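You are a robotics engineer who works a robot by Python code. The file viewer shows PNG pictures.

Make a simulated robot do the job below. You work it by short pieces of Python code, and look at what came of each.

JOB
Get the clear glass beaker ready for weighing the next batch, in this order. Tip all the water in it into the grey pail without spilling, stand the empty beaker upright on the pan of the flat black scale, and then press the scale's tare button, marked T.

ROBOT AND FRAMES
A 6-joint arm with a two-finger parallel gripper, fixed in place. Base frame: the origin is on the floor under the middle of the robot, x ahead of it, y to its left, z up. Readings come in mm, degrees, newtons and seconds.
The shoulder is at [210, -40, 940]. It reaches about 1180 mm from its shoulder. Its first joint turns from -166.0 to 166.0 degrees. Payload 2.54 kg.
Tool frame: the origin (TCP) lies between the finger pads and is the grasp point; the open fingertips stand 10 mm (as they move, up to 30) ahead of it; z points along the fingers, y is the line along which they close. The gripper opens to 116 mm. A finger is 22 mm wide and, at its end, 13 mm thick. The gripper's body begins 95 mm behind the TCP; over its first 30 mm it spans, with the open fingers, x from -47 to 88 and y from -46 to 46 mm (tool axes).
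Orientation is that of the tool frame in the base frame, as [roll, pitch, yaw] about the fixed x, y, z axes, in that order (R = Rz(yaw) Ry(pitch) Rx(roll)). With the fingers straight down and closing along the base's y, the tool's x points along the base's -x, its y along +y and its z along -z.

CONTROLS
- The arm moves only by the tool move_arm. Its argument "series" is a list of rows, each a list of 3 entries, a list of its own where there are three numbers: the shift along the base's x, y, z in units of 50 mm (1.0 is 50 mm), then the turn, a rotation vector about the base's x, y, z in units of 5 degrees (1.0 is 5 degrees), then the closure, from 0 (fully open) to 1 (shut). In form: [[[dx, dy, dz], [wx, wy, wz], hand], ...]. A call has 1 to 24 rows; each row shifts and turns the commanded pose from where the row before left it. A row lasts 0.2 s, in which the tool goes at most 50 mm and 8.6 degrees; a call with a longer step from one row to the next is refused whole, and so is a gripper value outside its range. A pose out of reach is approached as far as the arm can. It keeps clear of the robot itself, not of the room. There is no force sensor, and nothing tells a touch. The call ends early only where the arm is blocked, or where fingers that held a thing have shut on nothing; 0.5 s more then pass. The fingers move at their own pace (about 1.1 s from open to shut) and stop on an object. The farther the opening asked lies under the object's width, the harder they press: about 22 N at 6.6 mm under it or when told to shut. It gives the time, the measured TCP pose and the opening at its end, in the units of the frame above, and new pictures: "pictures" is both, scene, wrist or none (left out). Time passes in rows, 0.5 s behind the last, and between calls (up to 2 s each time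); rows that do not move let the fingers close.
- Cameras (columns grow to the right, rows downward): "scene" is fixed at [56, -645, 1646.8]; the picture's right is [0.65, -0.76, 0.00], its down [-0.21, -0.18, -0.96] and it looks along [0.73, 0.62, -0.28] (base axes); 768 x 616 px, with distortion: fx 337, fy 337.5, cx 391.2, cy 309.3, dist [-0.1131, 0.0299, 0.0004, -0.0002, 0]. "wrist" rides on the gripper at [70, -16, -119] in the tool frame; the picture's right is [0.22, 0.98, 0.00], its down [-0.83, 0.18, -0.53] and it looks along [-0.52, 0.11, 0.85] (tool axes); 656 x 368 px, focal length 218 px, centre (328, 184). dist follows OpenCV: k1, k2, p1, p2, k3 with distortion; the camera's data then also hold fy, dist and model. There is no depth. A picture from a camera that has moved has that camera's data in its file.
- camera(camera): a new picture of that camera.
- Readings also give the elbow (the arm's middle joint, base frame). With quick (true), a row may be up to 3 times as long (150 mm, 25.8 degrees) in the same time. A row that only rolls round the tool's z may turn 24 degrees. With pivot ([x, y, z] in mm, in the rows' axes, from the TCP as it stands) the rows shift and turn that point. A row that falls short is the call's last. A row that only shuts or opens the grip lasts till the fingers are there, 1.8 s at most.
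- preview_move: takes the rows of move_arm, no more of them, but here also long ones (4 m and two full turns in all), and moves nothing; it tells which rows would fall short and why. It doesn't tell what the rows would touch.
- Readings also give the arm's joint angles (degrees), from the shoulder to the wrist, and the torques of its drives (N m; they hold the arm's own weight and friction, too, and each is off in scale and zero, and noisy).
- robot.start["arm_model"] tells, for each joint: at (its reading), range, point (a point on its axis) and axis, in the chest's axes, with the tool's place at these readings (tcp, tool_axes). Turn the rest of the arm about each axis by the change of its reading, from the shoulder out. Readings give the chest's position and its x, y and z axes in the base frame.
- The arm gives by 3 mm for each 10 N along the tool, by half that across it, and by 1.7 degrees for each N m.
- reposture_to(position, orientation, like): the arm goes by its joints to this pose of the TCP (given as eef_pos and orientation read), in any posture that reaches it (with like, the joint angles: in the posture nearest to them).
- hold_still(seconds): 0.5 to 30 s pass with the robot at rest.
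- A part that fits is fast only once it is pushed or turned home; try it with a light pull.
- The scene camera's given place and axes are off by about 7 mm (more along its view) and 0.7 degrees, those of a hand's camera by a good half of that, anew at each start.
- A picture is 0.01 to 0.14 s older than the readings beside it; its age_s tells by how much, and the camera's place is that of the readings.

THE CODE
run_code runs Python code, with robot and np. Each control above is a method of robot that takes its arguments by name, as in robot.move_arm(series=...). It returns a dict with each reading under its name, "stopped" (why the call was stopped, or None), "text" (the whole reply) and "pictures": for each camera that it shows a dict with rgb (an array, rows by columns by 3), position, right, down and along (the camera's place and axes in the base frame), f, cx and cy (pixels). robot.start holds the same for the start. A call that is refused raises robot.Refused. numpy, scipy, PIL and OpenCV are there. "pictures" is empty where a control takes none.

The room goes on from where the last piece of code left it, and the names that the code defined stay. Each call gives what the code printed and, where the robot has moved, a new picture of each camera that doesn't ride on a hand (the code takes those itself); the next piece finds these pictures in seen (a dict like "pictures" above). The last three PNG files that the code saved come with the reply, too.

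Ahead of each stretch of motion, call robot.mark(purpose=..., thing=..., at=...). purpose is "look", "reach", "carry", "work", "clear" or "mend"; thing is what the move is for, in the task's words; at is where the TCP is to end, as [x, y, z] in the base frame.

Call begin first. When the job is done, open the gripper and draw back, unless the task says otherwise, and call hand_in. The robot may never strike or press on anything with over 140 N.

Request:
begin()

```text
The code runs in /workdir/runs/start0.
clock: 0.0
eef_pos: [487.7, 70.2, 1487.3]
orientation: [-180.0, 0.0, 180.0]
grip_width: 116.1
joint angles: [-21.7, 1.5, 0.0, 28.1, 0.0, 90.0, 21.7]
joint torques: [0.12, -9.0, -0.26, -7.7, 0.05, 0.07, 0.15]
elbow: [219.8, -38.6, 1384.8]
chest position: [210.8, 1.1, 939.4]
chest axes: [[1.0, 0.0004, -0.0006], [-0.0004, 1.0, 0.0], [0.0006, 0.0, 1.0]]
at 0 s; pictures: scene
```

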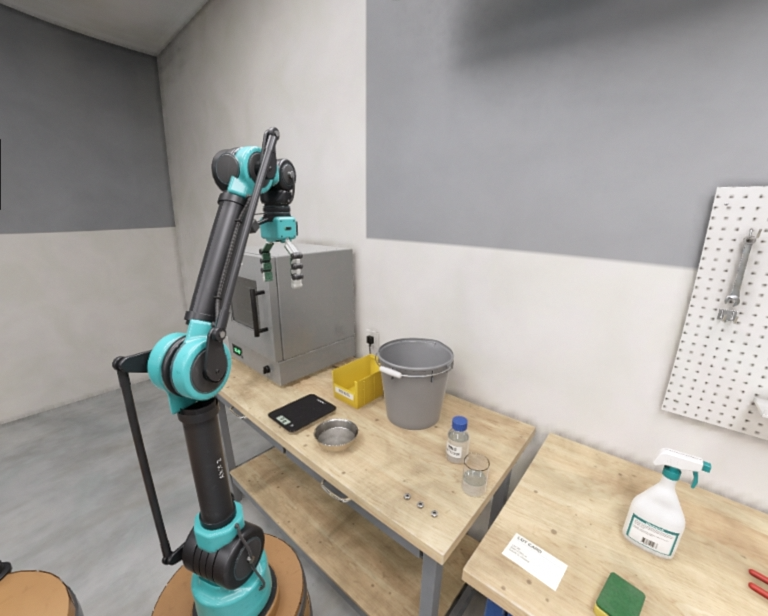

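```python
import cv2, json
from PIL import Image
print(robot.start.keys())
print(robot.start['arm_model'])
s=robot.camera(camera='scene'); w=robot.camera(camera='wrist')
print(w['text'])
S=s['pictures']['scene']; W=w['pictures']['wrist']
print({k:v for k,v in S.items() if k!='rgb'}); print({k:v for k,v in W.items() if k!='rgb'})
def save(name,pic,box=None,sc=3):
    im=Image.fromarray(pic['rgb'])
    if box: im=im.crop(box)
    im.resize((int(im.width*sc),int(im.height*sc)),Image.LANCZOS).save(name)
save('s.png',S,(250,310,560,560),4); save('w.png',W,None,2)
```

```text
dict_keys(['stopped', 'text', 'clock', 'eef_pos', 'orientation', 'grip_width', 'joint angles', 'joint torques', 'elbow', 'chest position', 'chest axes', 'pictures', 'arm_model'])
{'at': [-21.75, 1.5, 0.0, 28.14, 0.0, 90.0, 21.73], 'range': [[-164.0, 164.0], [-52.0, 84.0], [0.0, 0.0], [28.0, 167.0], [-164.0, 164.0], [-115.0, 115.0], [-172.0, 172.0]], 'point': [[-0.5, -40.0, -159.2], [-0.6, -40.0, 0.8], [2.6, -38.7, 134.3], [10.0, -35.7, 445.9], [182.7, 33.3, 794.1], [275.6, 70.4, 794.2], [275.6, 70.4, 729.2]], 'axis': [[0.0006, 0.0, -1.0], [0.0, 0.0, 0.0], [0.0, 0.0, 0.0], [0.0, 0.0, 0.0], [0.9288, 0.3705, 0.0005], [-0.3705, 0.9288, -0.0003], [0.0007, -0.0001, -1.0]], 'slides': [False, False, False, False, False, False, False], 'tcp': [275.8, 70.4, 549.2], 'tool_axes': [[-1.0, -0.0003, -0.0007], [-0.0003, 1.0, -0.0001], [0.0007, -0.0001, -1.0]]}
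taken
{'position': array([  56. , -645. , 1646.8]), 'right': array([ 0.6461, -0.7632,  0.    ]), 'down': array([-0.2127, -0.1801, -0.9604]), 'along': array([ 0.733 ,  0.6205, -0.2787]), 'f': 337.0, 'cx': 391.2, 'cy': 309.3, 'fy': 337.5, 'dist': array([-0.1131,  0.0299,  0.0004, -0.0002,  0.    ]), 'model': 'radial', 'age_s': 0.101}
{'position': array([ 418.5,   55.6, 1605.9]), 'right': array([-2.156e-01,  9.764e-01, -5.000e-04]), 'down': array([0.8261, 0.1827, 0.533 ]), 'along': array([ 0.5206,  0.1145, -0.8461]), 'f': 218.4, 'cx': 328.0, 'cy': 184.0, 'age_s': 0.073}
at 0 s; pictures: s.png, w.png
```

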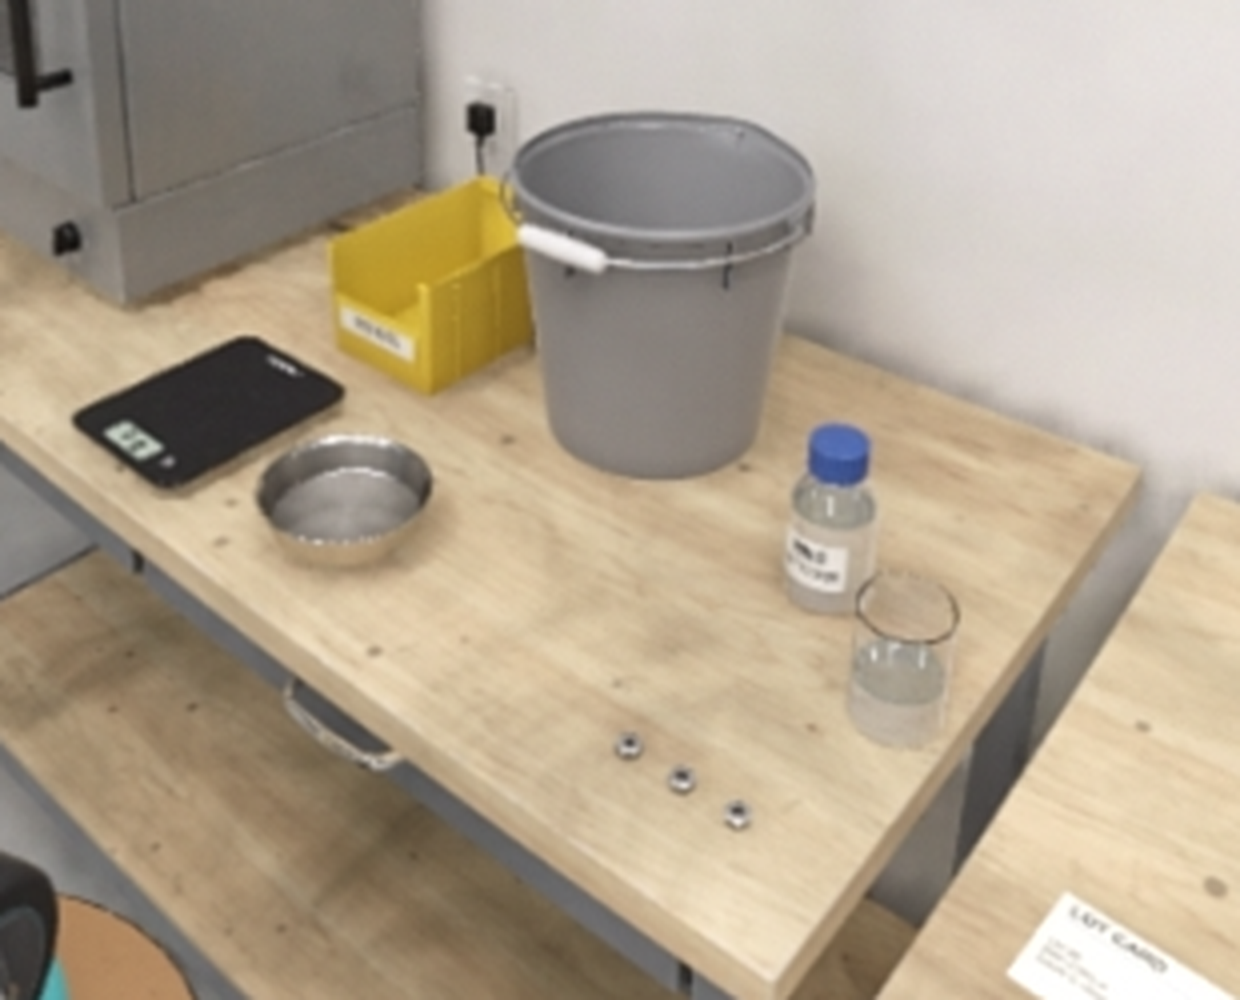

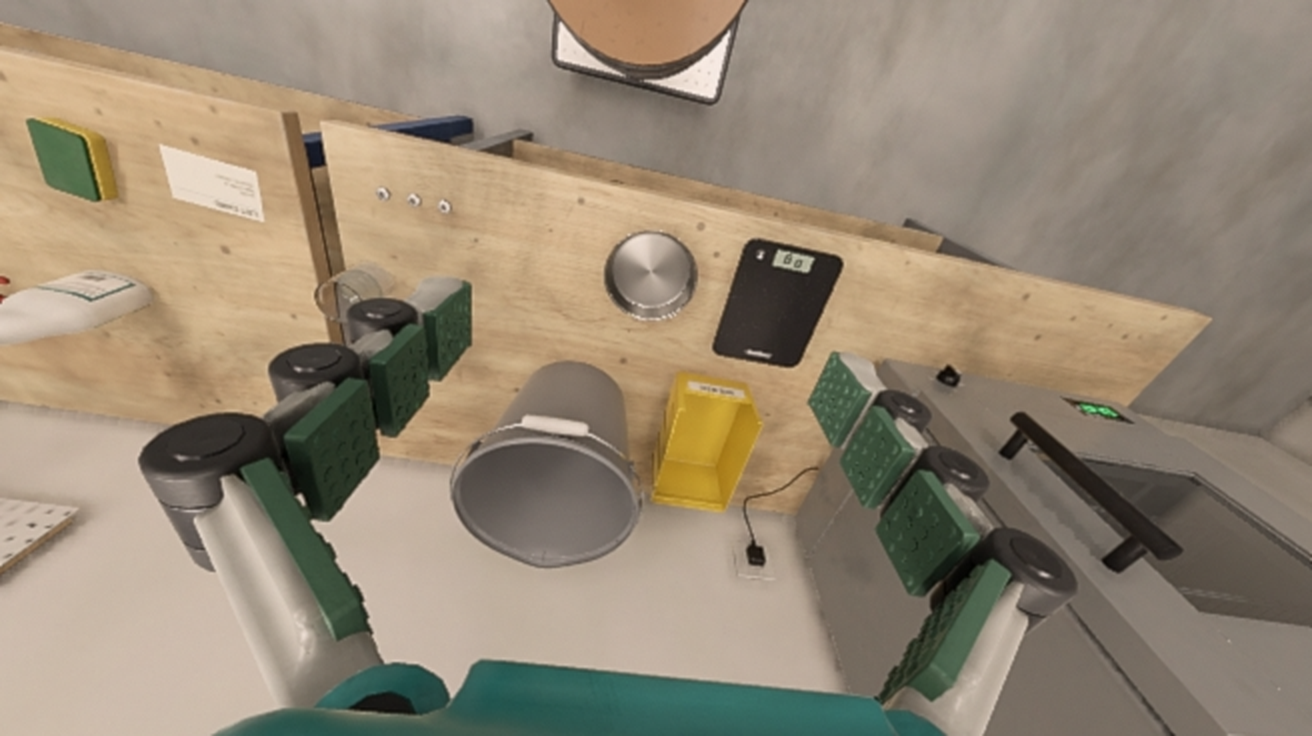

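```python
from PIL import ImageDraw
from scipy.spatial.transform import Rotation as Rot
from scipy.optimize import least_squares
def ray(P,u,v):
    if 'dist' in P:
        K=np.array([[P['f'],0,P['cx']],[0,P['fy'],P['cy']],[0,0,1.]])
        x,y=cv2.undistortPointsIter(np.array([[[u,v]]],float),K,np.array(P['dist']),None,None,(3,100,1e-9))[0,0]
    else: x,y=(u-P['cx'])/P['f'],(v-P['cy'])/P['f']
    d=P['right']*x+P['down']*y+P['along']; return d/np.linalg.norm(d)
def proj(P,X):
    X=np.atleast_2d(X)-P['position']
    z=X@P['along']; x=X@P['right']/z; y=X@P['down']/z
    if 'dist' in P:
        k1,k2,p1,p2,k3=P['dist']; r2=x*x+y*y; c=1+k1*r2+k2*r2**2+k3*r2**3
        x,y=x*c+2*p1*x*y+p2*(r2+2*x*x), y*c+p1*(r2+2*y*y)+2*p2*x*y
    return np.c_[P['cx']+P['f']*x,P['cy']+P.get('fy',P['f'])*y]
def onz(P,u,v,z):
    d=ray(P,u,v); return P['position']+d*(z-P['position'][2])/d[2]
def tri(*obs):
    A=np.zeros((3,3));b=np.zeros(3)
    for P,u,v in obs:
        d=ray(P,u,v);M=np.eye(3)-np.outer(d,d);A+=M;b+=M@P['position']
    X=np.linalg.solve(A,b)
    return X.round(1),[ (proj(P,X)[0]-[u,v]).round(1) for P,u,v in obs]
def zoom(name,P,box,sc,curves=(),step=10):
    im=Image.fromarray(P['rgb']).crop(box); im=im.resize((im.width*sc,im.height*sc),Image.BICUBIC)
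    d=ImageDraw.Draw(im)
    for u in range((box[0]//step+1)*step,box[2],step):
        x=(u-box[0]+.5)*sc; d.line([x,0,x,8],fill='red'); d.text((x-8,9),str(u),fill='red')
    for v in range((box[1]//step+1)*step,box[3],step):
        y=(v-box[1]+.5)*sc; d.line([0,y,8,y],fill='red'); d.text((10,y-5),str(v),fill='red')
    for c in curves:
        for u,v in proj(P,c):
            x=(u-box[0]+.5)*sc;y=(v-box[1]+.5)*sc; d.ellipse([x-1.2,y-1.2,x+1.2,y+1.2],fill='magenta')
    im.save(name)
S0,W0=S,W
def s4(x,y): return (S0,250+x/4-.5,310+y/4-.5)
def w2(x,y): return (W0,x/2-.5,y/2-.5)
for n,a,b in [('nut1',(629,745),(445,206)),('nut2',(681,778),(414,200)),('nut3',(737,814),(383,193)),('corner',(776,985),(321,122)),('knot',(375,651),(581,201)),('T',(167,461),(760,255)),('logo',(284,365),(758,354)),('knot2',(507,440),(624,360)),('plug',(480,118),(755,553)),('handle',(562,248),(555,426))]:
    print(n,tri(s4(*a),w2(*b)))
zoom('a.png',S0,(435,405,505,505),10); zoom('b.png',W0,(145,115,215,175),14); zoom('c.png',W0,(345,105,435,195),10)
```

```text
nut1 (array([ 623.5, -223.2,  920.4]), [array([ 1. , -0.7]), array([ 0.6, -0.9])])
nut2 (array([ 623.6, -267.1,  921.1]), [array([ 1.2, -0.9]), array([ 0.7, -1.1])])
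nut3 (array([ 623.4, -311.3,  920.5]), [array([ 1.3, -1. ]), array([ 0.8, -1.1])])
corner (array([ 547.3, -390.5,  909.4]), [array([ 1.7, -1.3]), array([ 0.9, -1.5])])
knot (array([573.2, -25.4, 917.7]), [array([ 0.9, -0.4]), array([ 0.5, -0.8])])
T (array([587. , 256.1, 944.2]), [array([ 0.7, -0.2]), array([ 0.5, -0.6])])
logo (array([759.7, 314.1, 937.5]), [array([ 0.2, -0.1]), array([ 0.1, -0.2])])
knot2 (array([836. ,  85.9, 915. ]), [array([ 0.3, -0.2]), array([ 0.2, -0.3])])
plug (array([1150.1,  420.5, 1053.7]), [array([-0.3,  0.3]), array([-0.2,  0.5])])
handle (array([ 817.9,    3.3, 1146.1]), [array([ 0.4, -0.4]), array([ 0.4, -0.7])])
at 0 s; pictures: a.png, b.png, c.png
```

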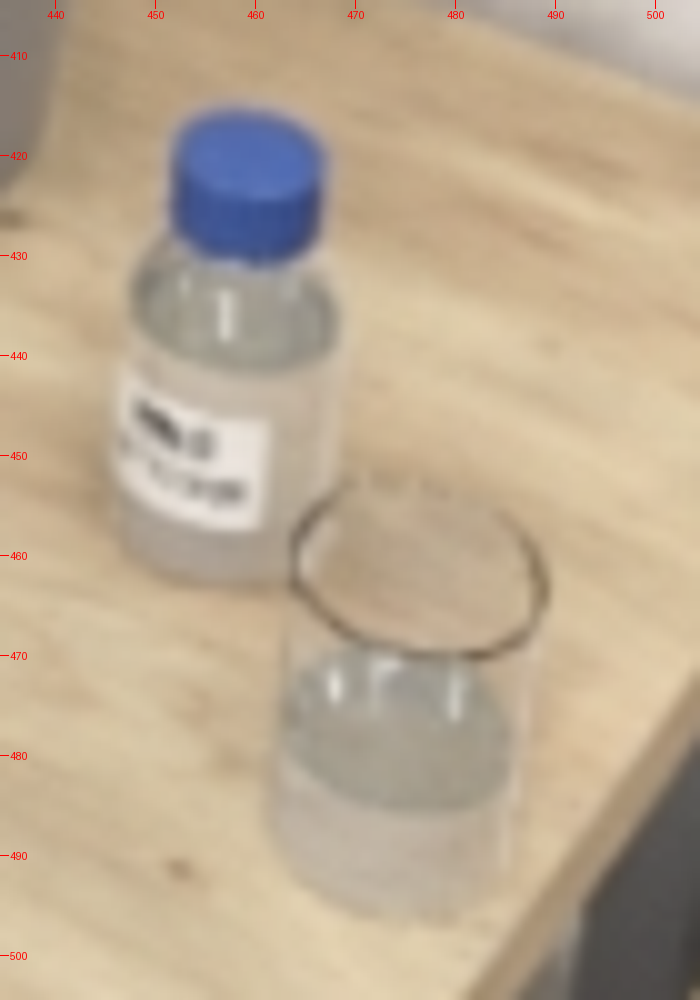

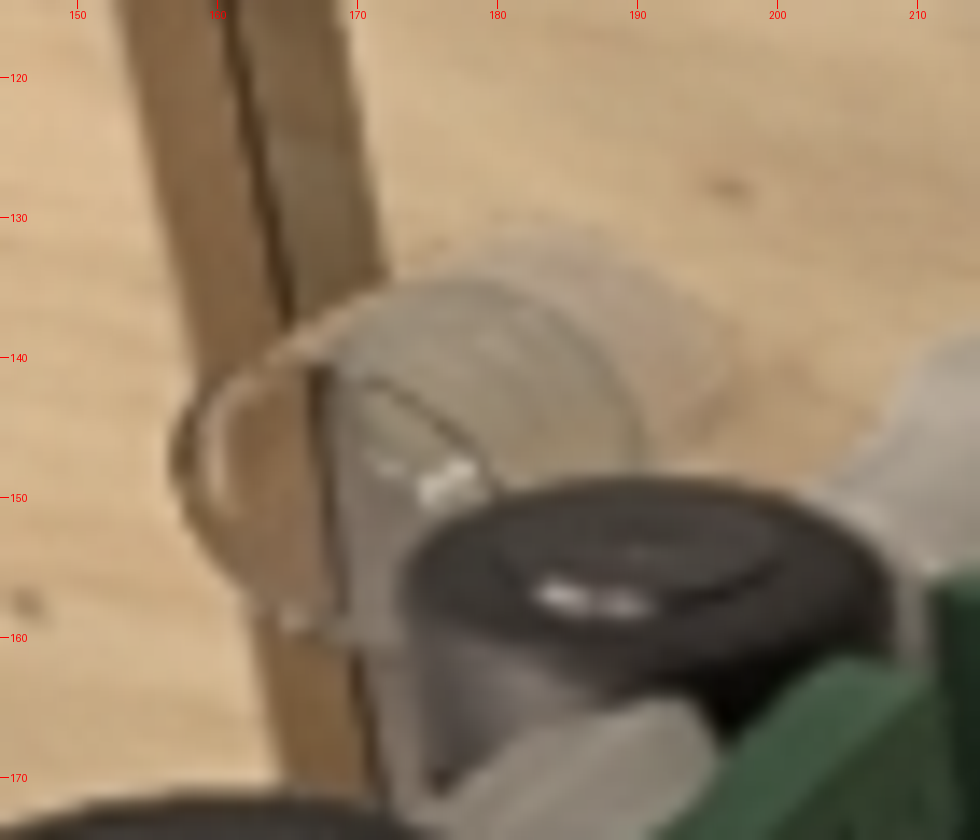

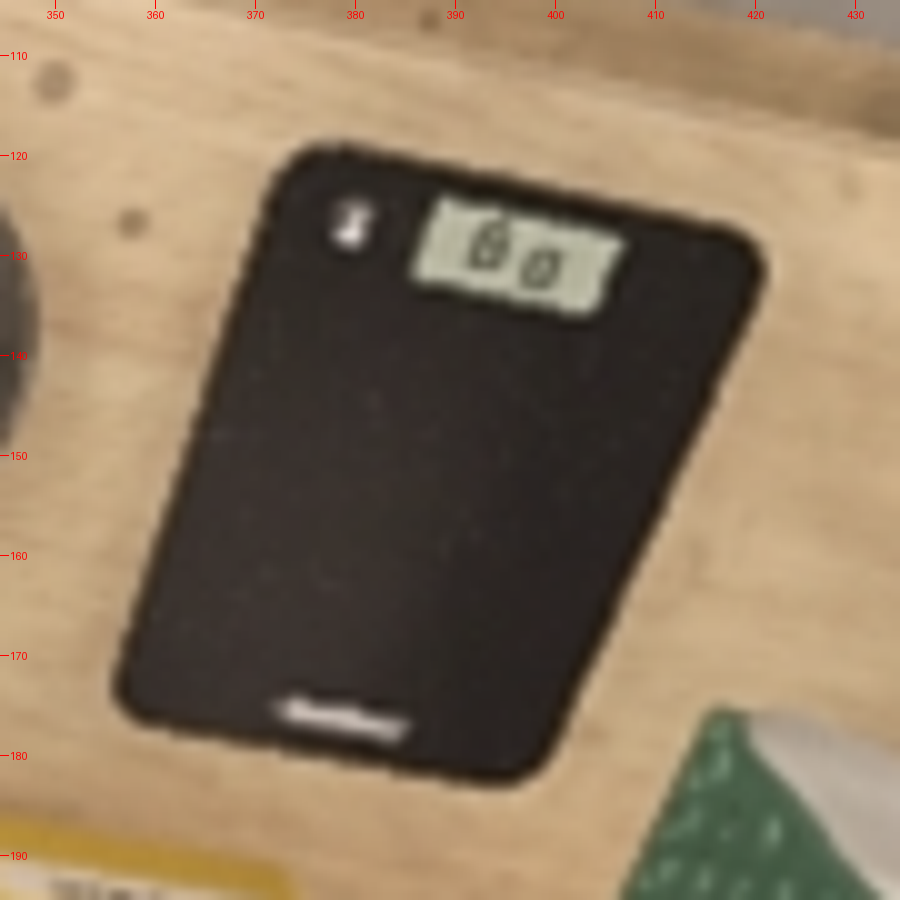

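```python
def circ(c,r,n=60):
    t=np.linspace(0,2*np.pi,n,endpoint=False); return np.c_[c[0]+r*np.cos(t),c[1]+r*np.sin(t),np.full(n,c[2])]
def fitcirc(obs,x0,z=None):
    def f(p):
        zz=p[2] if z is None else z
        o=[np.linalg.norm(onz(P,u,v,zz)[:2]-p[:2])-p[3] for P,u,v in obs]
        return o+[0 if z is None else p[2]-z]
    r=least_squares(f,x0); return r.x.round(1),r.fun.round(1)
brim=[(S0,u,v) for u,v in [(463.8,461),(465.2,456.5),(467,466.5),(472,469),(480,470.2),(485,469),(488.7,464),(487.5,459.5),(484,455.6),(475,452.7)]]+[(W0,u,v) for u,v in [(157,147.5),(158.3,143.5),(158.3,152),(171,141.6),(175,144),(179,148.5),(165,159)]]
print('beaker rim',fitcirc(brim,[780,-330,1010,40]))
bw=[(S0,u,v) for u,v in [(463,477),(466,482),(475,485.5),(482,484.5),(485.3,479),(466,471)]]+[(W0,u,v) for u,v in [(177,134.3),(182,135.3),(187,139.5),(190.3,146),(170,137.5)]]
print('water',fitcirc(bw,[780,-330,960,40]))
bb=[(S0,u,v) for u,v in [(461.3,487),(465,493),(474,496.5),(481,495.5),(484.5,491)]]+[(W0,u,v) for u,v in [(184,130.3),(190,132),(195,136.5),(196.8,140.5)]]
print('bottom',fitcirc(bb,[780,-330,914,40]))
pr=[s4(*p) for p in [(513,172),(540,138),(600,118),(680,114),(790,145),(815,185),(790,220),(720,238),(650,238),(560,215)]]+[w2(*p) for p in [(456,490),(470,458),(510,438),(560,438),(610,460),(637,500),(620,543),(590,558),(500,550),(468,522)]]
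print('pail',fitcirc(pr,[930,0,1170,120]))
pb=[s4(*p) for p in [(548,425),(580,460),(650,478),(720,468),(755,435)]]+[w2(*p) for p in [(540,368),(570,361),(600,368),(620,388)]]
print('pail bot',fitcirc(pb,[930,0,914,90]))
print('bottle',fitcirc([(S0,445.5,455),(S0,449,461),(S0,456,463),(S0,462,462)],[830,-220,914,35],z=914))
for p in [(374,118),(422,127.5),(397,184),(354,176)]: print(onz(W0,*p,938).round())
print('bowl',fitcirc([s4(*p) for p in [(257,495),(290,452),(350,436),(410,452),(434,485),(400,528),(335,546),(280,532)]]+[w2(*p) for p in [(605,275),(650,231),(697,275),(650,320)]],[660,80,950,70]))
print('cap',onz(S0,459,420,1060))
print('bin',tri(s4(425,286),w2(677,374)),tri(s4(332,243),w2(762,420)),tri(s4(432,392),w2(677,374)))
for p in [(432,392),(335,348),(125,305),(420,187),(1140,468)]: print(onz(*s4(*p),914).round())
```

```text
beaker rim (array([ 768.1, -347.7, 1007.3,   33.3]), array([ 3.8,  1.6,  5.4,  3.9,  2.3,  0.8, -2.7, -4.1, -2.5, -0.3, -0.6,
       -4.8,  2.9, -6.4, -4.9, -2.4,  7.8,  0. ]))
water (array([ 769.5, -346. ,  950. ,   29.9]), array([ 4. ,  4.7,  2.9,  1.6, -2. ,  1.3, -4.7, -4.4, -4.7,  0.2,  1.1,
        0. ]))
bottom (array([ 771.1, -345.9,  908.7,   30. ]), array([ 5.7,  4.4,  1.9,  1.3, -0.3, -4.1, -5. , -3.3, -0.7,  0. ]))
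pail (array([ 962.7,    8.5, 1164.2,  136.5]), array([-1.4, -0.4,  3.4,  5.4, -0.8, -2.1,  5.5,  4.2,  0.8, -5.3, -3.7,
       -0.7,  1.9,  2.5,  0.3, -2. , -2. , -1.5,  0.9, -5.1,  0. ]))
pail bot (array([956.9,   8.8, 912.2,  98.7]), array([ 3.3,  1.6, -0.5,  1.1, -0.5,  0.7, -2.6, -1.2, -2. ,  0. ]))
bottle (array([ 847.2, -239.8,  914. ,   30.8]), array([-0.1,  0.3, -0.4,  0.2,  0. ]))
[568. 231. 938.]
[564. 386. 938.]
[776. 389. 938.]
[777. 228. 938.]
bowl (array([654.6,  99.8, 955.7,  72.3]), array([ 0.8,  1.8,  1.2, -3.4, -0.2, -0.5,  1.9,  0.8,  0.9, -2.5, -2.9,
        2.2,  0. ]))
cap [ 834.19919459 -248.85674867 1060.        ]
bin (array([ 776.1,  152.4, 1062.9]), [array([-5.,  3.]), array([-4.1,  5.4])]) (array([ 831.6,  323.2, 1038.1]), [array([-0.7,  0.4]), array([-0.6,  0.8])]) (array([839.6, 187.4, 922.6]), [array([ 0.4, -0.3]), array([ 0.3, -0.4])])
[846. 197. 914.]
[838. 332. 914.]
[743. 577. 914.]
[1179.  560.  914.]
[1162. -386.  914.]
at 0 s; pictures: none, as the robot has not moved
```

```python
from scipy.spatial.transform import Slerp
def Rtool(head,pitch):
    # pitch: degrees below horizontal; camera side underneath/toward robot
    return Rot.from_euler('z',head,degrees=True)*Rot.from_euler('y',90+pitch,degrees=True)
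def Rof(r): return Rot.from_euler('xyz',r['orientation'],degrees=True)
cmd={'p':np.array(robot.start['eef_pos'],float),'R':Rof(robot.start),'g':0.0}
print((Rtool(0,90)*cmd['R'].inv()).magnitude())
def rows_of(poses):
    p,R=cmd['p'],cmd['R']; rows=[]
    for q,Q,g in poses:
        rows.append([((q-p)/50).tolist(),((Q*R.inv()).as_rotvec(degrees=True)/5).tolist(),float(g)]); p,R=q,Q
    return rows
def stats(rows): return len(rows),round(max(np.linalg.norm(r[0]) for r in rows)*50,1),round(max(np.linalg.norm(r[1]) for r in rows)*5,1)
log=[]
def go(poses,pictures='both'):
    rows=rows_of(poses); print('rows',stats(rows))
    r=robot.move_arm(series=rows,pictures=pictures) if pictures else robot.move_arm(series=rows)
    cmd['p'],cmd['R'],cmd['g']=np.array(poses[-1][0],float),poses[-1][1],poses[-1][2]
    print(r['text']); print('stopped',r['stopped'],'err',(np.array(r['eef_pos'])-cmd['p']).round(1),(Rof(r)*cmd['R'].inv()).as_rotvec(degrees=True).round(2))
    log.append(r); return r
def ease(n,a=.3):
    t=(np.arange(n)+.5)/n; v=np.minimum(1,np.minimum(t,1-t)/a); v=np.sin(v*np.pi/2)**1.5
    return np.cumsum(v)/v.sum()
def bez(pts,s):
    pts=[np.array(p,float) for p in pts]
    def ev(t):
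        q=pts
        while len(q)>1: q=[a*(1-t)+b*t for a,b in zip(q[:-1],q[1:])]
        return q[0]
    T=np.linspace(0,1,300); C=np.array([ev(t) for t in T]); L=np.r_[0,np.cumsum(np.linalg.norm(np.diff(C,axis=0),axis=1))]
    if L[-1]<1e-6: return [pts[0] for _ in s]
    return [ev(np.interp(x*L[-1],L,T)) for x in s]
def seg(p1,R1,g1,n,via=(),start=None,a=.3):
    p0,R0,g0=start if start else (cmd['p'],cmd['R'],cmd['g'])
    s=np.clip(ease(n,a),0,1); sl=Slerp([0,1],Rot.concatenate([R0,R1]))
    return [(q,sl(x),g0+(g1-g0)*x) for q,x in zip(bez([p0,*via,p1],s),s)]
P=seg([635,-275,1130],Rtool(-22,50),0,16,via=[[560,-180,1350]])
print(stats(rows_of(P))); pv=robot.preview_move(series=rows_of(P)); print(pv['text'])
```

```text
2.1211504774498138e-16
(16, np.float64(44.9), np.float64(3.9))
every row is in reach
at 0 s; pictures: scene
```

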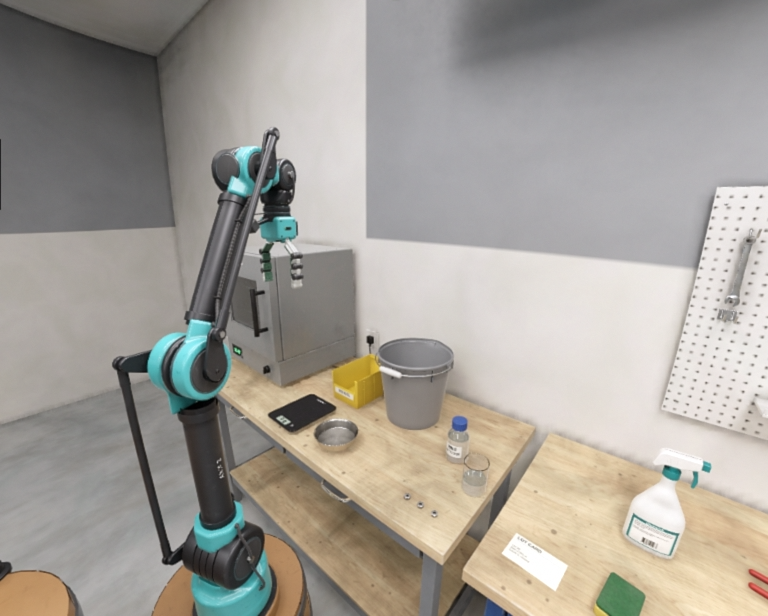

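```python
robot.mark(purpose='reach',thing='clear glass beaker',at=[769,-347,970])
r=go(P); W1=r['pictures']['wrist']; S1=r['pictures']['scene']
save('w.png',W1,None,2); save('s.png',S1,(250,250,560,560),4)
```

```text
rows (16, np.float64(44.9), np.float64(3.9))
clock: 4.2
eef_pos: [635.9, -275.0, 1131.4]
orientation: [-179.9, 39.8, 158.3]
grip_width: 116.1
joint angles: [32.1, -21.6, 0.0, 94.8, 8.1, 50.9, -13.0]
joint torques: [-0.1, -6.28, -0.22, -15.6, 0.18, -0.9, 0.15]
elbow: [72.0, 48.6, 1356.4]
joints allow a turn about the tool's z of: [180.0, -160.0]
chest position: [210.7, 0.6, 939.4]
chest axes: [[1.0, 0.0, -0.0005], [0.0, 1.0, 0.0004], [0.0005, -0.0004, 1.0]]
stopped None err [0.9 0.  1.4] [0.   0.21 0.24]
at 4 s; pictures: scene, w.png, s.png
```

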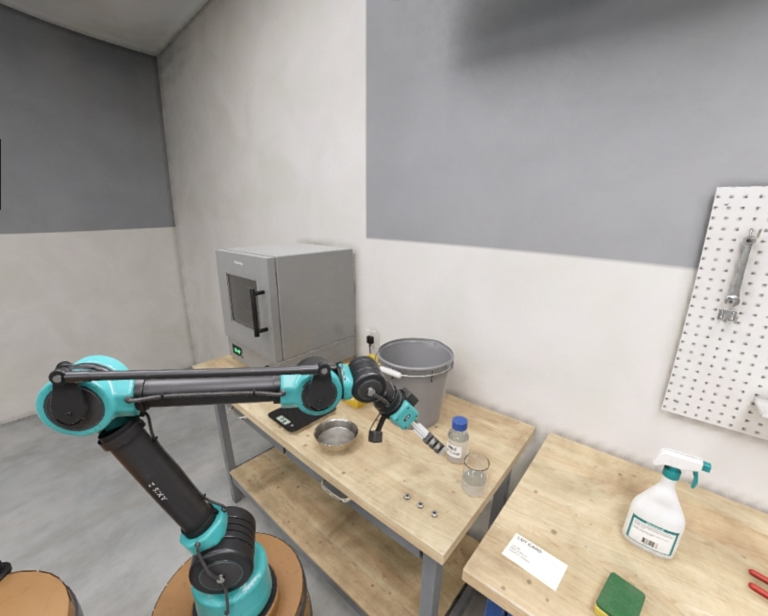

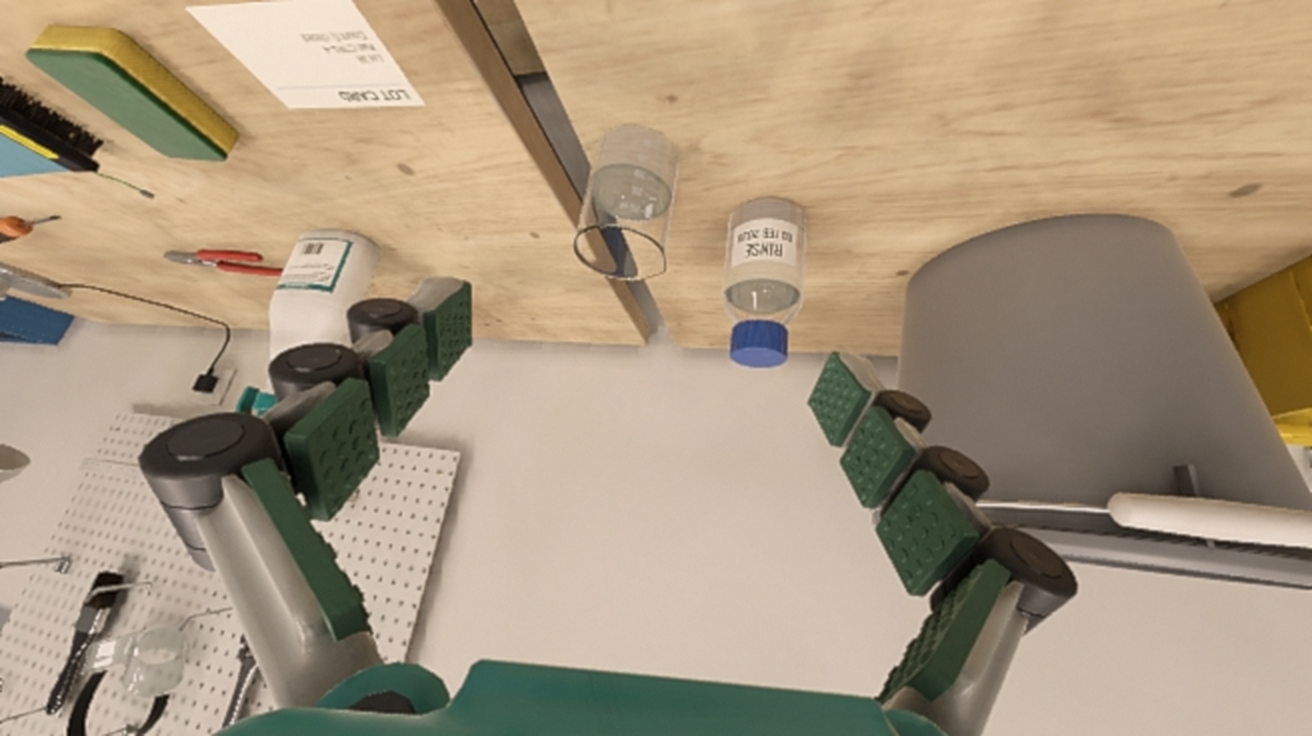

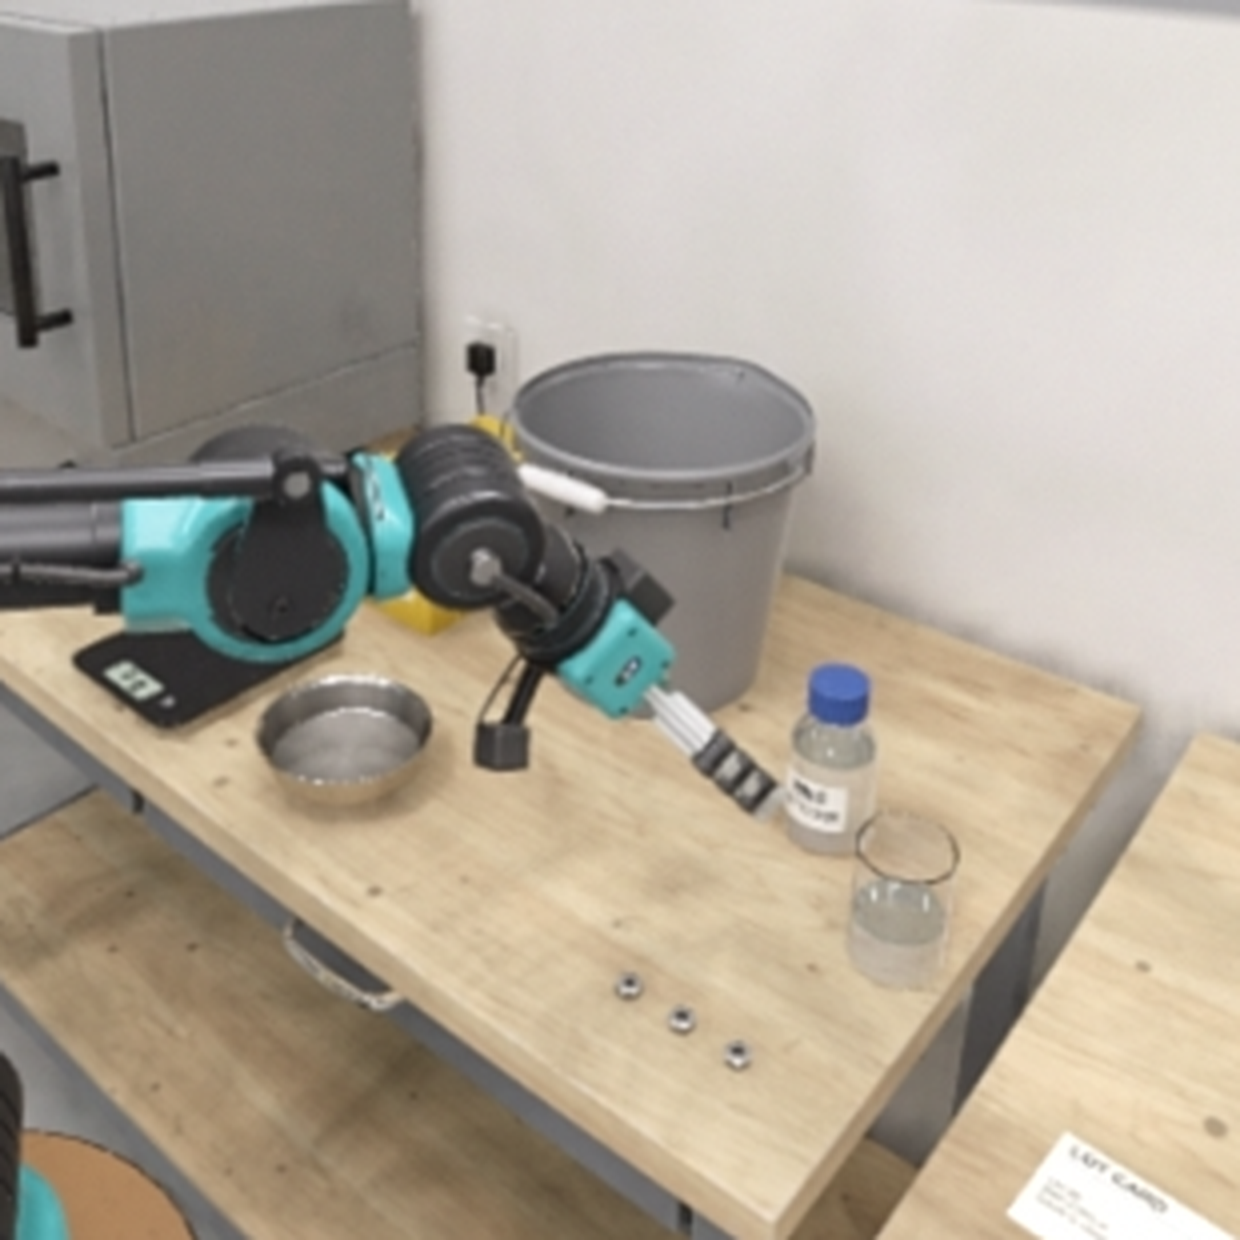

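```python
r1=r
def toolplane(P,u,v,r,y):
    R=Rof(r); o=R.inv().apply(P['position']-r['eef_pos']); d=R.inv().apply(ray(P,u,v)); return (o+d*(y-o[1])/d[1]).round()
for n,(x,y),yy in [('cam',(476,768),-30),('cam',(528,770),-30),('cam',(528,728),-30),('cam',(477,728),-30),('tip',(775,808),-65),('body',(618,718),-40),('body',(675,660),-40),('box',(673,603),-15)]:
    print(n,toolplane(S1,250+x/4-.5,250+y/4-.5,r1,yy))
print(proj(S1,W1['position']))
zoom('a.png',W1,(275,40,415,190),8); zoom('b.png',S1,(350,380,470,470),10,[W1['position'],np.array(r1['eef_pos'])]); zoom('c.png',S0,(400,420,660,616),5,step=20)
```

```text
cam [  89.  -30. -163.]
cam [  74.  -30. -135.]
cam [  57.  -30. -155.]
cam [  73.  -30. -181.]
tip [  3. -65.  -7.]
body [  23.  -40. -121.]
body [ -20.  -40. -118.]
box [ -42.  -15. -123.]
[[383.6480353  440.51331406]]
at 4 s; pictures: a.png, b.png, c.png
```

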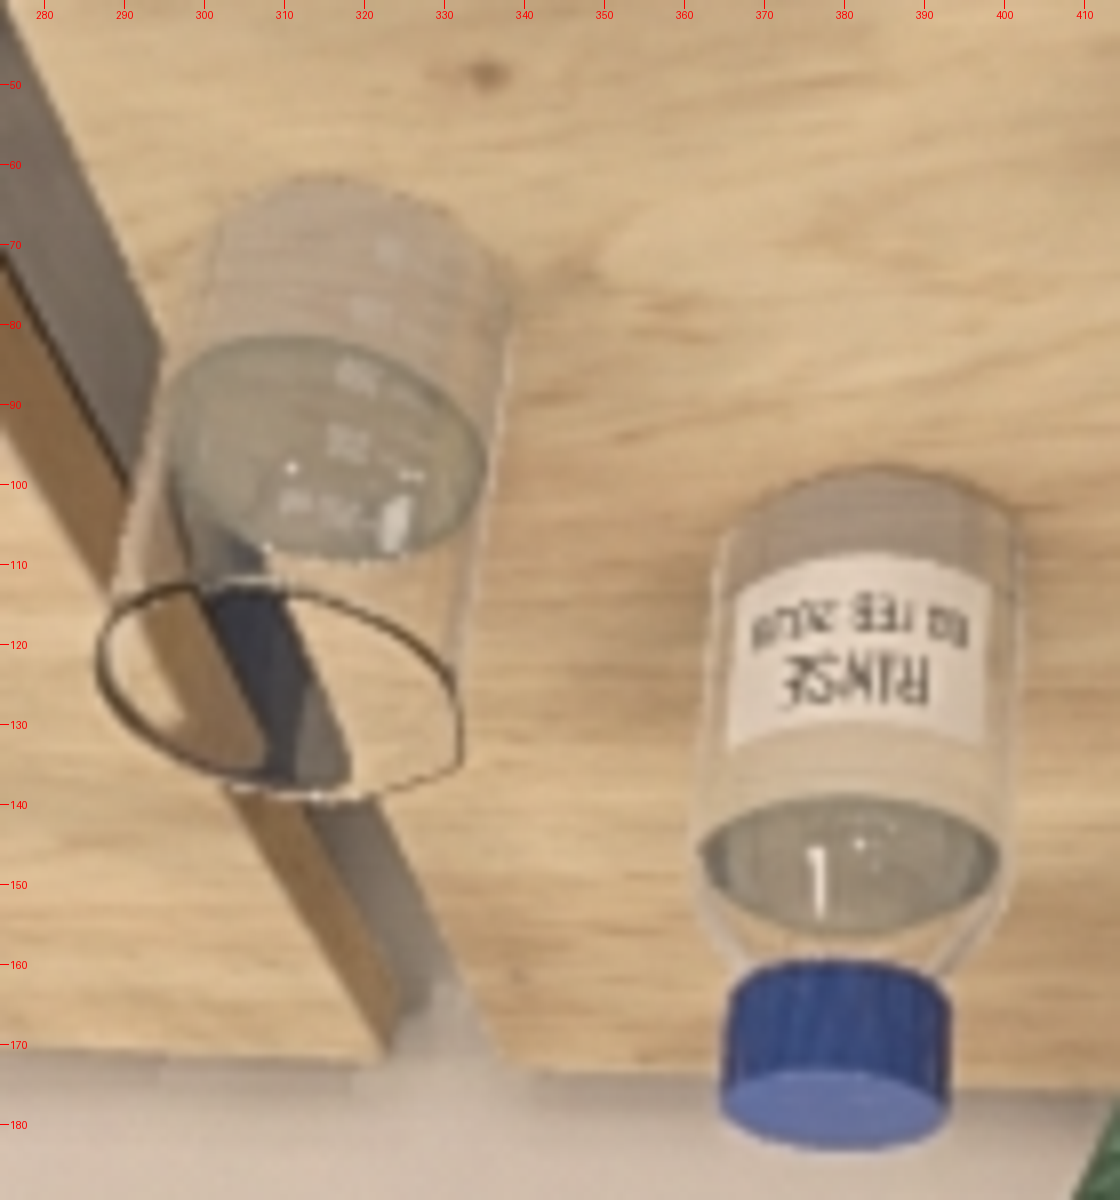

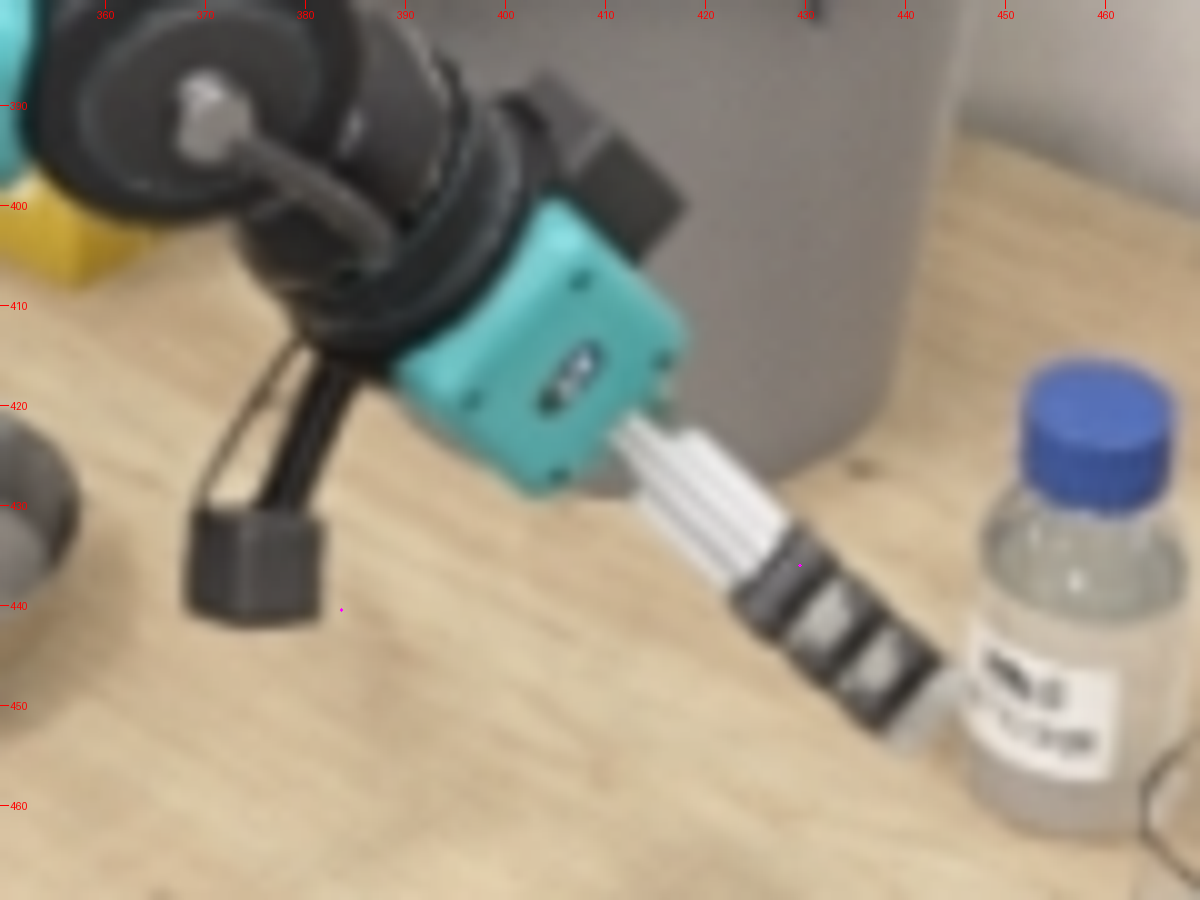

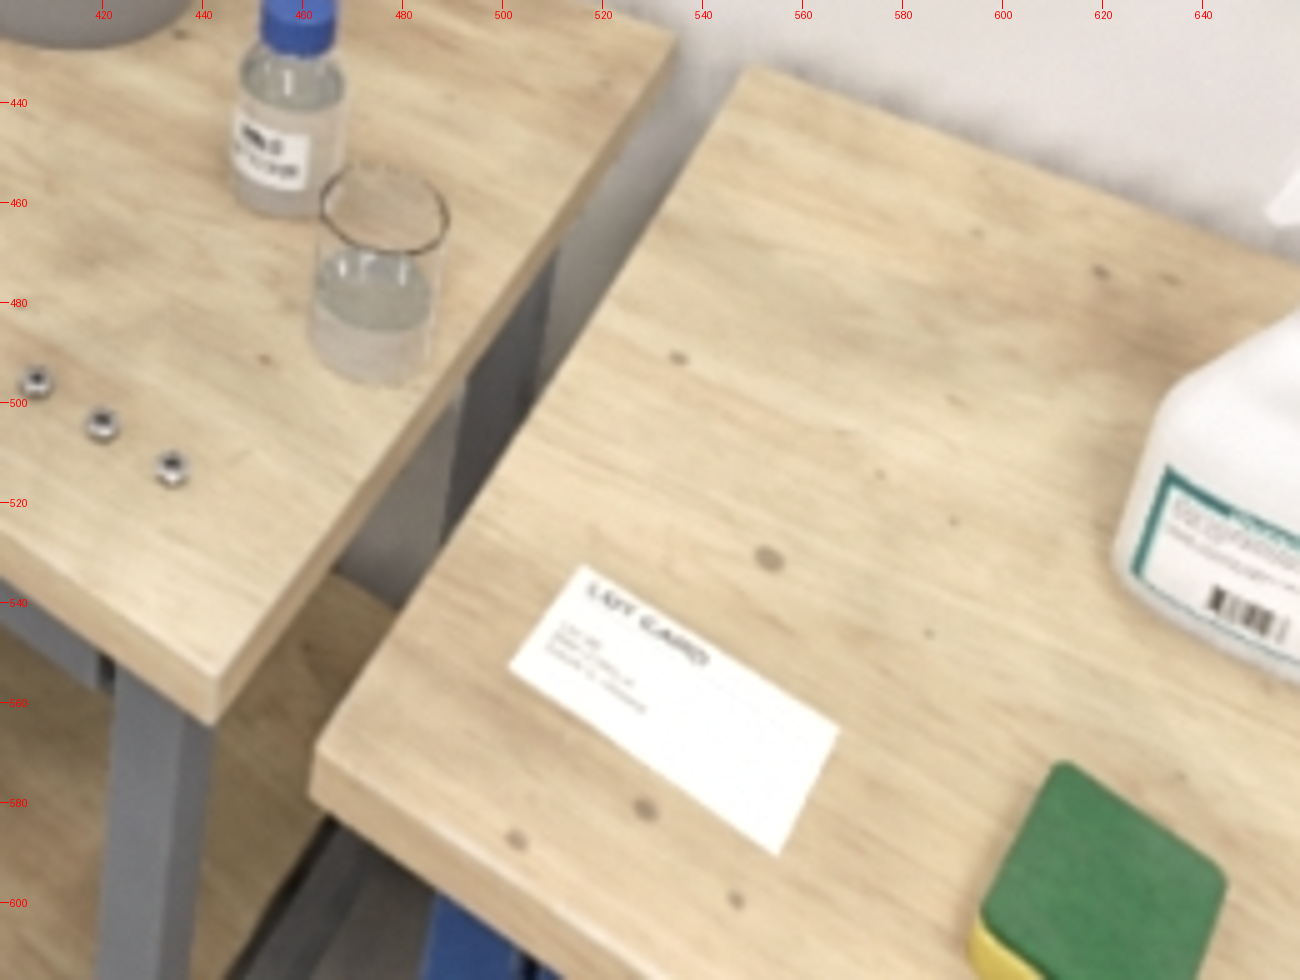

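```python
def blob(P,u,v,rad=3,dark=True):
    g=cv2.GaussianBlur(P['rgb'].astype(np.float32).mean(2),(0,0),.6)
    for _ in range(3):
        iu,iv=int(round(u)),int(round(v)); a=g[iv-rad:iv+rad+1,iu-rad:iu+rad+1]; a=-a if dark else a
        bg=np.median(np.r_[a[0],a[-1],a[:,0],a[:,-1]]); w=np.clip(a-bg-.35*(a.max()-bg),0,None)
        yy,xx=np.mgrid[-rad:rad+1,-rad:rad+1]; u,v=iu+(w*xx).sum()/w.sum(),iv+(w*yy).sum()/w.sum()
    return (P,u,v)
def c5(x,y): return (S0,400+x/5-.5,420+y/5-.5)
def v2(P,x,y): return (P,x/2-.5,y/2-.5)
F={}
F['k_beaker']=[blob(*c5(264,359)),blob(W0,196.4,128),blob(W1,335.3,48.7,5)]
F['k_pail']=[blob(*c5(180,34),2),blob(*v2(W1,902,273),2)]
F['k2']=[blob(*s4(507,440)),blob(*w2(624,360)),blob(*v2(W1,1245,190),9)]
F['k3']=[blob(*s4(375,651)),blob(*w2(581,201))]
F['k4']=[blob(*s4(221,541)),blob(W0,349.8,112.7)]
F['k5']=[blob(*s4(231,502)),blob(W0,357.7,126.7)]
F['t2a']=[blob(*c5(768,558),4),blob(*w2(226,251),4),blob(*v2(W1,406,169),6)]
F['t2b']=[blob(*c5(679,357)),blob(W0,146.3,157.7),blob(*v2(W1,535,235),4)]
F['card1']=[c5(583,563),w2(264,222),v2(W1,425,105)]
F['card2']=[c5(842,729),w2(172,197),v2(W1,288,108)]
F['card3']=[c5(779,857),w2(159,144),v2(W1,185,7)]
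F['card4']=[c5(507,666),w2(256,171)]
F['nut1']=[s4(629,745),w2(445,206)];F['nut2']=[s4(681,778),w2(414,200)];F['nut3']=[s4(737,814),w2(383,193)]
F['cap']=[(S0,459.3,420),(W1,378.6,178.2)]
F['plug']=[s4(480,118),w2(755,553)]
F['logo']=[s4(284,365),(W0,378.6,176.3)]
F['T']=[blob(*s4(167,461),2,False),(W0,379.6,126.9)]
for k,o in F.items(): print(k,tri(*o))
def corr(P,x):
    Q=dict(P); M=np.c_[P['right'],P['down'],P['along']]; d=x[:6] if 'dist' in P else x[6:12]
    Q['position']=P['position']+M@d[:3]; M2=M@Rot.from_rotvec(d[3:],degrees=True).as_matrix()
    Q['right'],Q['down'],Q['along']=M2.T; return Q
def BA(F,extra=None):
    keys=list(F); X0=np.array([tri(*F[k])[0] for k in keys])
    def f(x):
        X=x[13:].reshape(-1,3); o=[x[:12]/np.array([5,5,8,.5,.5,.5,2.5,2.5,4,.3,.3,.3])]
        cache={}
        for k,p in zip(keys,X):
            for P,u,v in F[k]:
                if id(P) not in cache: cache[id(P)]=corr(P,x)
                o.append((proj(cache[id(P)],p)[0]-[u,v])/.5)
            if k.startswith('k'): o.append([(p[2]-x[12])/.5])
        if extra: o.append(extra(x))
        return np.concatenate(o)
    s=least_squares(f,np.r_[np.zeros(12),914,X0.ravel()],loss='soft_l1')
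    sd=np.sqrt(np.diag(np.linalg.inv(s.jac.T@s.jac)))
    print('cal',s.x[:13].round(2),'\nsd',sd[:13].round(2),'rms',np.sqrt((s.fun**2).mean()))
    for k,p in zip(keys,s.x[13:].reshape(-1,3)): print(k,p.round(1),[(proj(corr(P,s.x),p)[0]-[u,v]).round(1).tolist() for P,u,v in F[k]])
    return s.x[:13]
cal=BA(F)
def C(obs): return [(corr(P,cal),u,v) for P,u,v in obs]
def a8(x,y): return (W1,275+x/8-.5,40+y/8-.5)
brim1=[a8(*p) for p in [(101,660),(120,613),(180,587),(300,592),(380,625),(440,675),(125,715),(200,768),(310,795)]]
print('rim',fitcirc(C(brim+brim1),[770,-345,1007,35]))
bw1=[a8(*p) for p in [(168,420),(200,360),(290,335),(400,362),(470,425),(485,470),(450,535),(360,562),(270,545)]]
print('water',fitcirc(C(bw+bw1),[770,-345,950,35]))
bb1=[a8(*p) for p in [(225,215),(270,185),(330,175),(400,190),(460,222),(505,275)]]
print('bot',fitcirc(C(bb+bb1),[770,-345,914,35]))
print('pail',fitcirc(C(pr),[930,0,1170,120]))
```

```text
k_beaker (array([ 720.7, -310.8,  913.3]), [array([ 1.7, -0.3]), array([-0.2, -2.1]), array([3.7, 2.4])])
k_pail (array([ 899.7, -121.2,  944.3]), [array([0.5, 3.4]), array([2.7, 5.6])])
k2 (array([843.8,  86.7, 903.6]), [array([1.5, 1.4]), array([ 0.6, -0.6]), array([4. , 3.5])])
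k3 (array([573.5, -25.1, 917.4]), [array([ 1. , -0.5]), array([ 0.6, -0.9])])
k4 (array([571. , 159.7, 919. ]), [array([ 0.7, -0.2]), array([ 0.5, -0.6])])
k5 (array([608. , 195.6, 919.6]), [array([ 0.7, -0.2]), array([ 0.5, -0.6])])
t2a (array([ 765.9, -571.2,  912.5]), [array([ 1.6, -1.5]), array([ 0.3, -2.4]), array([2.3, 1.4])])
t2b (array([ 867.5, -491.4,  911.3]), [array([ 1.5, -0.8]), array([ 0.1, -2.1]), array([2.2, 1.4])])
card1 (array([ 705.2, -498.5,  915. ]), [array([ 1.5, -1.2]), array([ 0.2, -2.3]), array([2.5, 2. ])])
card2 (array([ 695.8, -623.1,  913.9]), [array([ 1.6, -1.8]), array([ 0.7, -2.3]), array([2. , 1.4])])
card3 (array([ 622.6, -616.5,  913.3]), [array([ 1.7, -2.1]), array([ 0.6, -2.3]), array([2.1, 1.1])])
card4 (array([ 632.9, -491.1,  913.7]), [array([ 1.6, -1.5]), array([ 1. , -1.4])])
nut1 (array([ 623.5, -223.2,  920.4]), [array([ 1. , -0.7]), array([ 0.6, -0.9])])
nut2 (array([ 623.6, -267.1,  921.1]), [array([ 1.2, -0.9]), array([ 0.7, -1.1])])
nut3 (array([ 623.4, -311.3,  920.5]), [array([ 1.3, -1. ]), array([ 0.8, -1.1])])
cap (array([ 841.5, -247.6, 1050.8]), [array([0.3, 1.4]), array([1.2, 2.2])])
plug (array([1150.1,  420.5, 1053.7]), [array([-0.3,  0.3]), array([-0.2,  0.5])])
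logo (array([759.2, 314. , 937.5]), [array([ 0.1, -0. ]), array([ 0.1, -0.1])])
T (array([587.2, 256.3, 943.7]), [array([ 0.6, -0.2]), array([ 0.4, -0.5])])
cal [ 1.080e+00 -1.550e+00 -1.130e+01 -3.400e-01  2.000e-01 -3.800e-01
  9.600e-01 -9.900e-01 -3.200e-01  1.500e-01 -3.000e-02  5.400e-01
  8.997e+02] 
sd [3.96 4.45 4.42 0.26 0.24 0.22 2.6  2.47 2.37 0.24 0.18 0.2  3.72] rms 0.7720767858573787
k_beaker [ 725.3 -315.9  899.7] [[0.1, -0.3], [-0.1, -0.1], [0.0, -0.0]]
k_pail [ 952.8 -107.2  899.7] [[2.1, 2.9], [0.4, 0.1]]
k2 [843.9  85.1 899.7] [[-0.2, -0.4], [0.1, -0.2], [-0.1, -0.0]]
k3 [575.7 -26.1 899.7] [[0.1, 0.1], [0.1, -0.0]]
k4 [574.6 163.5 899.7] [[0.0, -0.1], [-0.0, -0.0]]
k5 [612.9 200.5 899.7] [[0.0, -0.1], [-0.0, -0.1]]
t2a [ 770.3 -583.2  898.3] [[0.1, -0.1], [-0.1, -0.2], [0.1, -0.1]]
t2b [ 873.9 -501.3  898.1] [[0.1, -0.2], [-0.1, -0.1], [0.1, -0.1]]
card1 [ 708.8 -508.9  900.2] [[-0.0, 0.1], [0.0, -0.1], [0.0, 0.1]]
card2 [ 698.4 -636.2  899.3] [[-0.0, 0.1], [0.2, -0.0], [-0.1, 0.1]]
card3 [ 623.6 -629.5  898.6] [[-0.0, 0.0], [-0.0, 0.1], [-0.0, -0.0]]
card4 [ 632.9 -501.7  900.4] [[-0.1, 0.1], [-0.1, 0.1]]
nut1 [ 625.  -228.9  905.6] [[-0.2, 0.1], [-0.1, 0.2]]
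nut2 [ 624.8 -273.6  906.6] [[0.0, -0.0], [0.0, -0.0]]
nut3 [ 624.3 -318.6  906.3] [[-0.1, 0.0], [-0.0, 0.1]]
cap [ 856.9 -249.4 1039.7] [[-0.0, -0.1], [-0.0, -0.0]]
plug [1168.   427.2 1037. ] [[-0.1, 0.1], [-0.1, 0.1]]
logo [769.9 322.6 915.5] [[-0.2, 0.1], [-0.1, 0.1]]
T [592.5 263.7 922.7] [[-0.0, 0.0], [-0.0, 0.0]]
rim (array([ 775.4, -353.9,  993.5,   34.3]), array([ 0.4, -0.5,  1.6,  0.3,  0. ,  0.1, -0.6, -0.7,  1.1,  1.4, -0.2,
       -0.9,  0.1, -0.2, -0.4, -1.2,  0.8, -0.2,  0.8,  0.7,  0.2, -0.7,
       -0.8, -0.5, -0.4, -0.4,  0. ]))
water (array([ 774.2, -353.6,  937.6,   31.7]), array([-0.3,  0.1, -0.5,  0.3, -0.5, -0.9, -0.1,  1.1, -0.5,  0.1,  0.1,
       -0.2,  0.2, -0.1, -0.1,  0.1,  0.5,  0.2,  0.2,  0.3,  0. ]))
bot (array([ 776.4, -353.5,  898.4,   33.5]), array([ 0.2,  0.6,  0.3,  0.9, -0.4,  0.1,  1. ,  0.8,  0.1, -0.6, -0.5,
       -0.5, -1.1, -0.7, -0.3,  0. ]))
pail (array([ 968.8,    5.2, 1155.6,  137.9]), array([-2.1, -2.1,  1.8,  5.7,  2.2, -0.5,  4.9,  2.4, -1. , -6.1, -3.7,
        0.3,  3.4,  4.1,  1.9, -0.6, -1.4, -1.9, -0.9, -6.4,  0. ]))
at 4 s; pictures: none, as the robot has not moved
```

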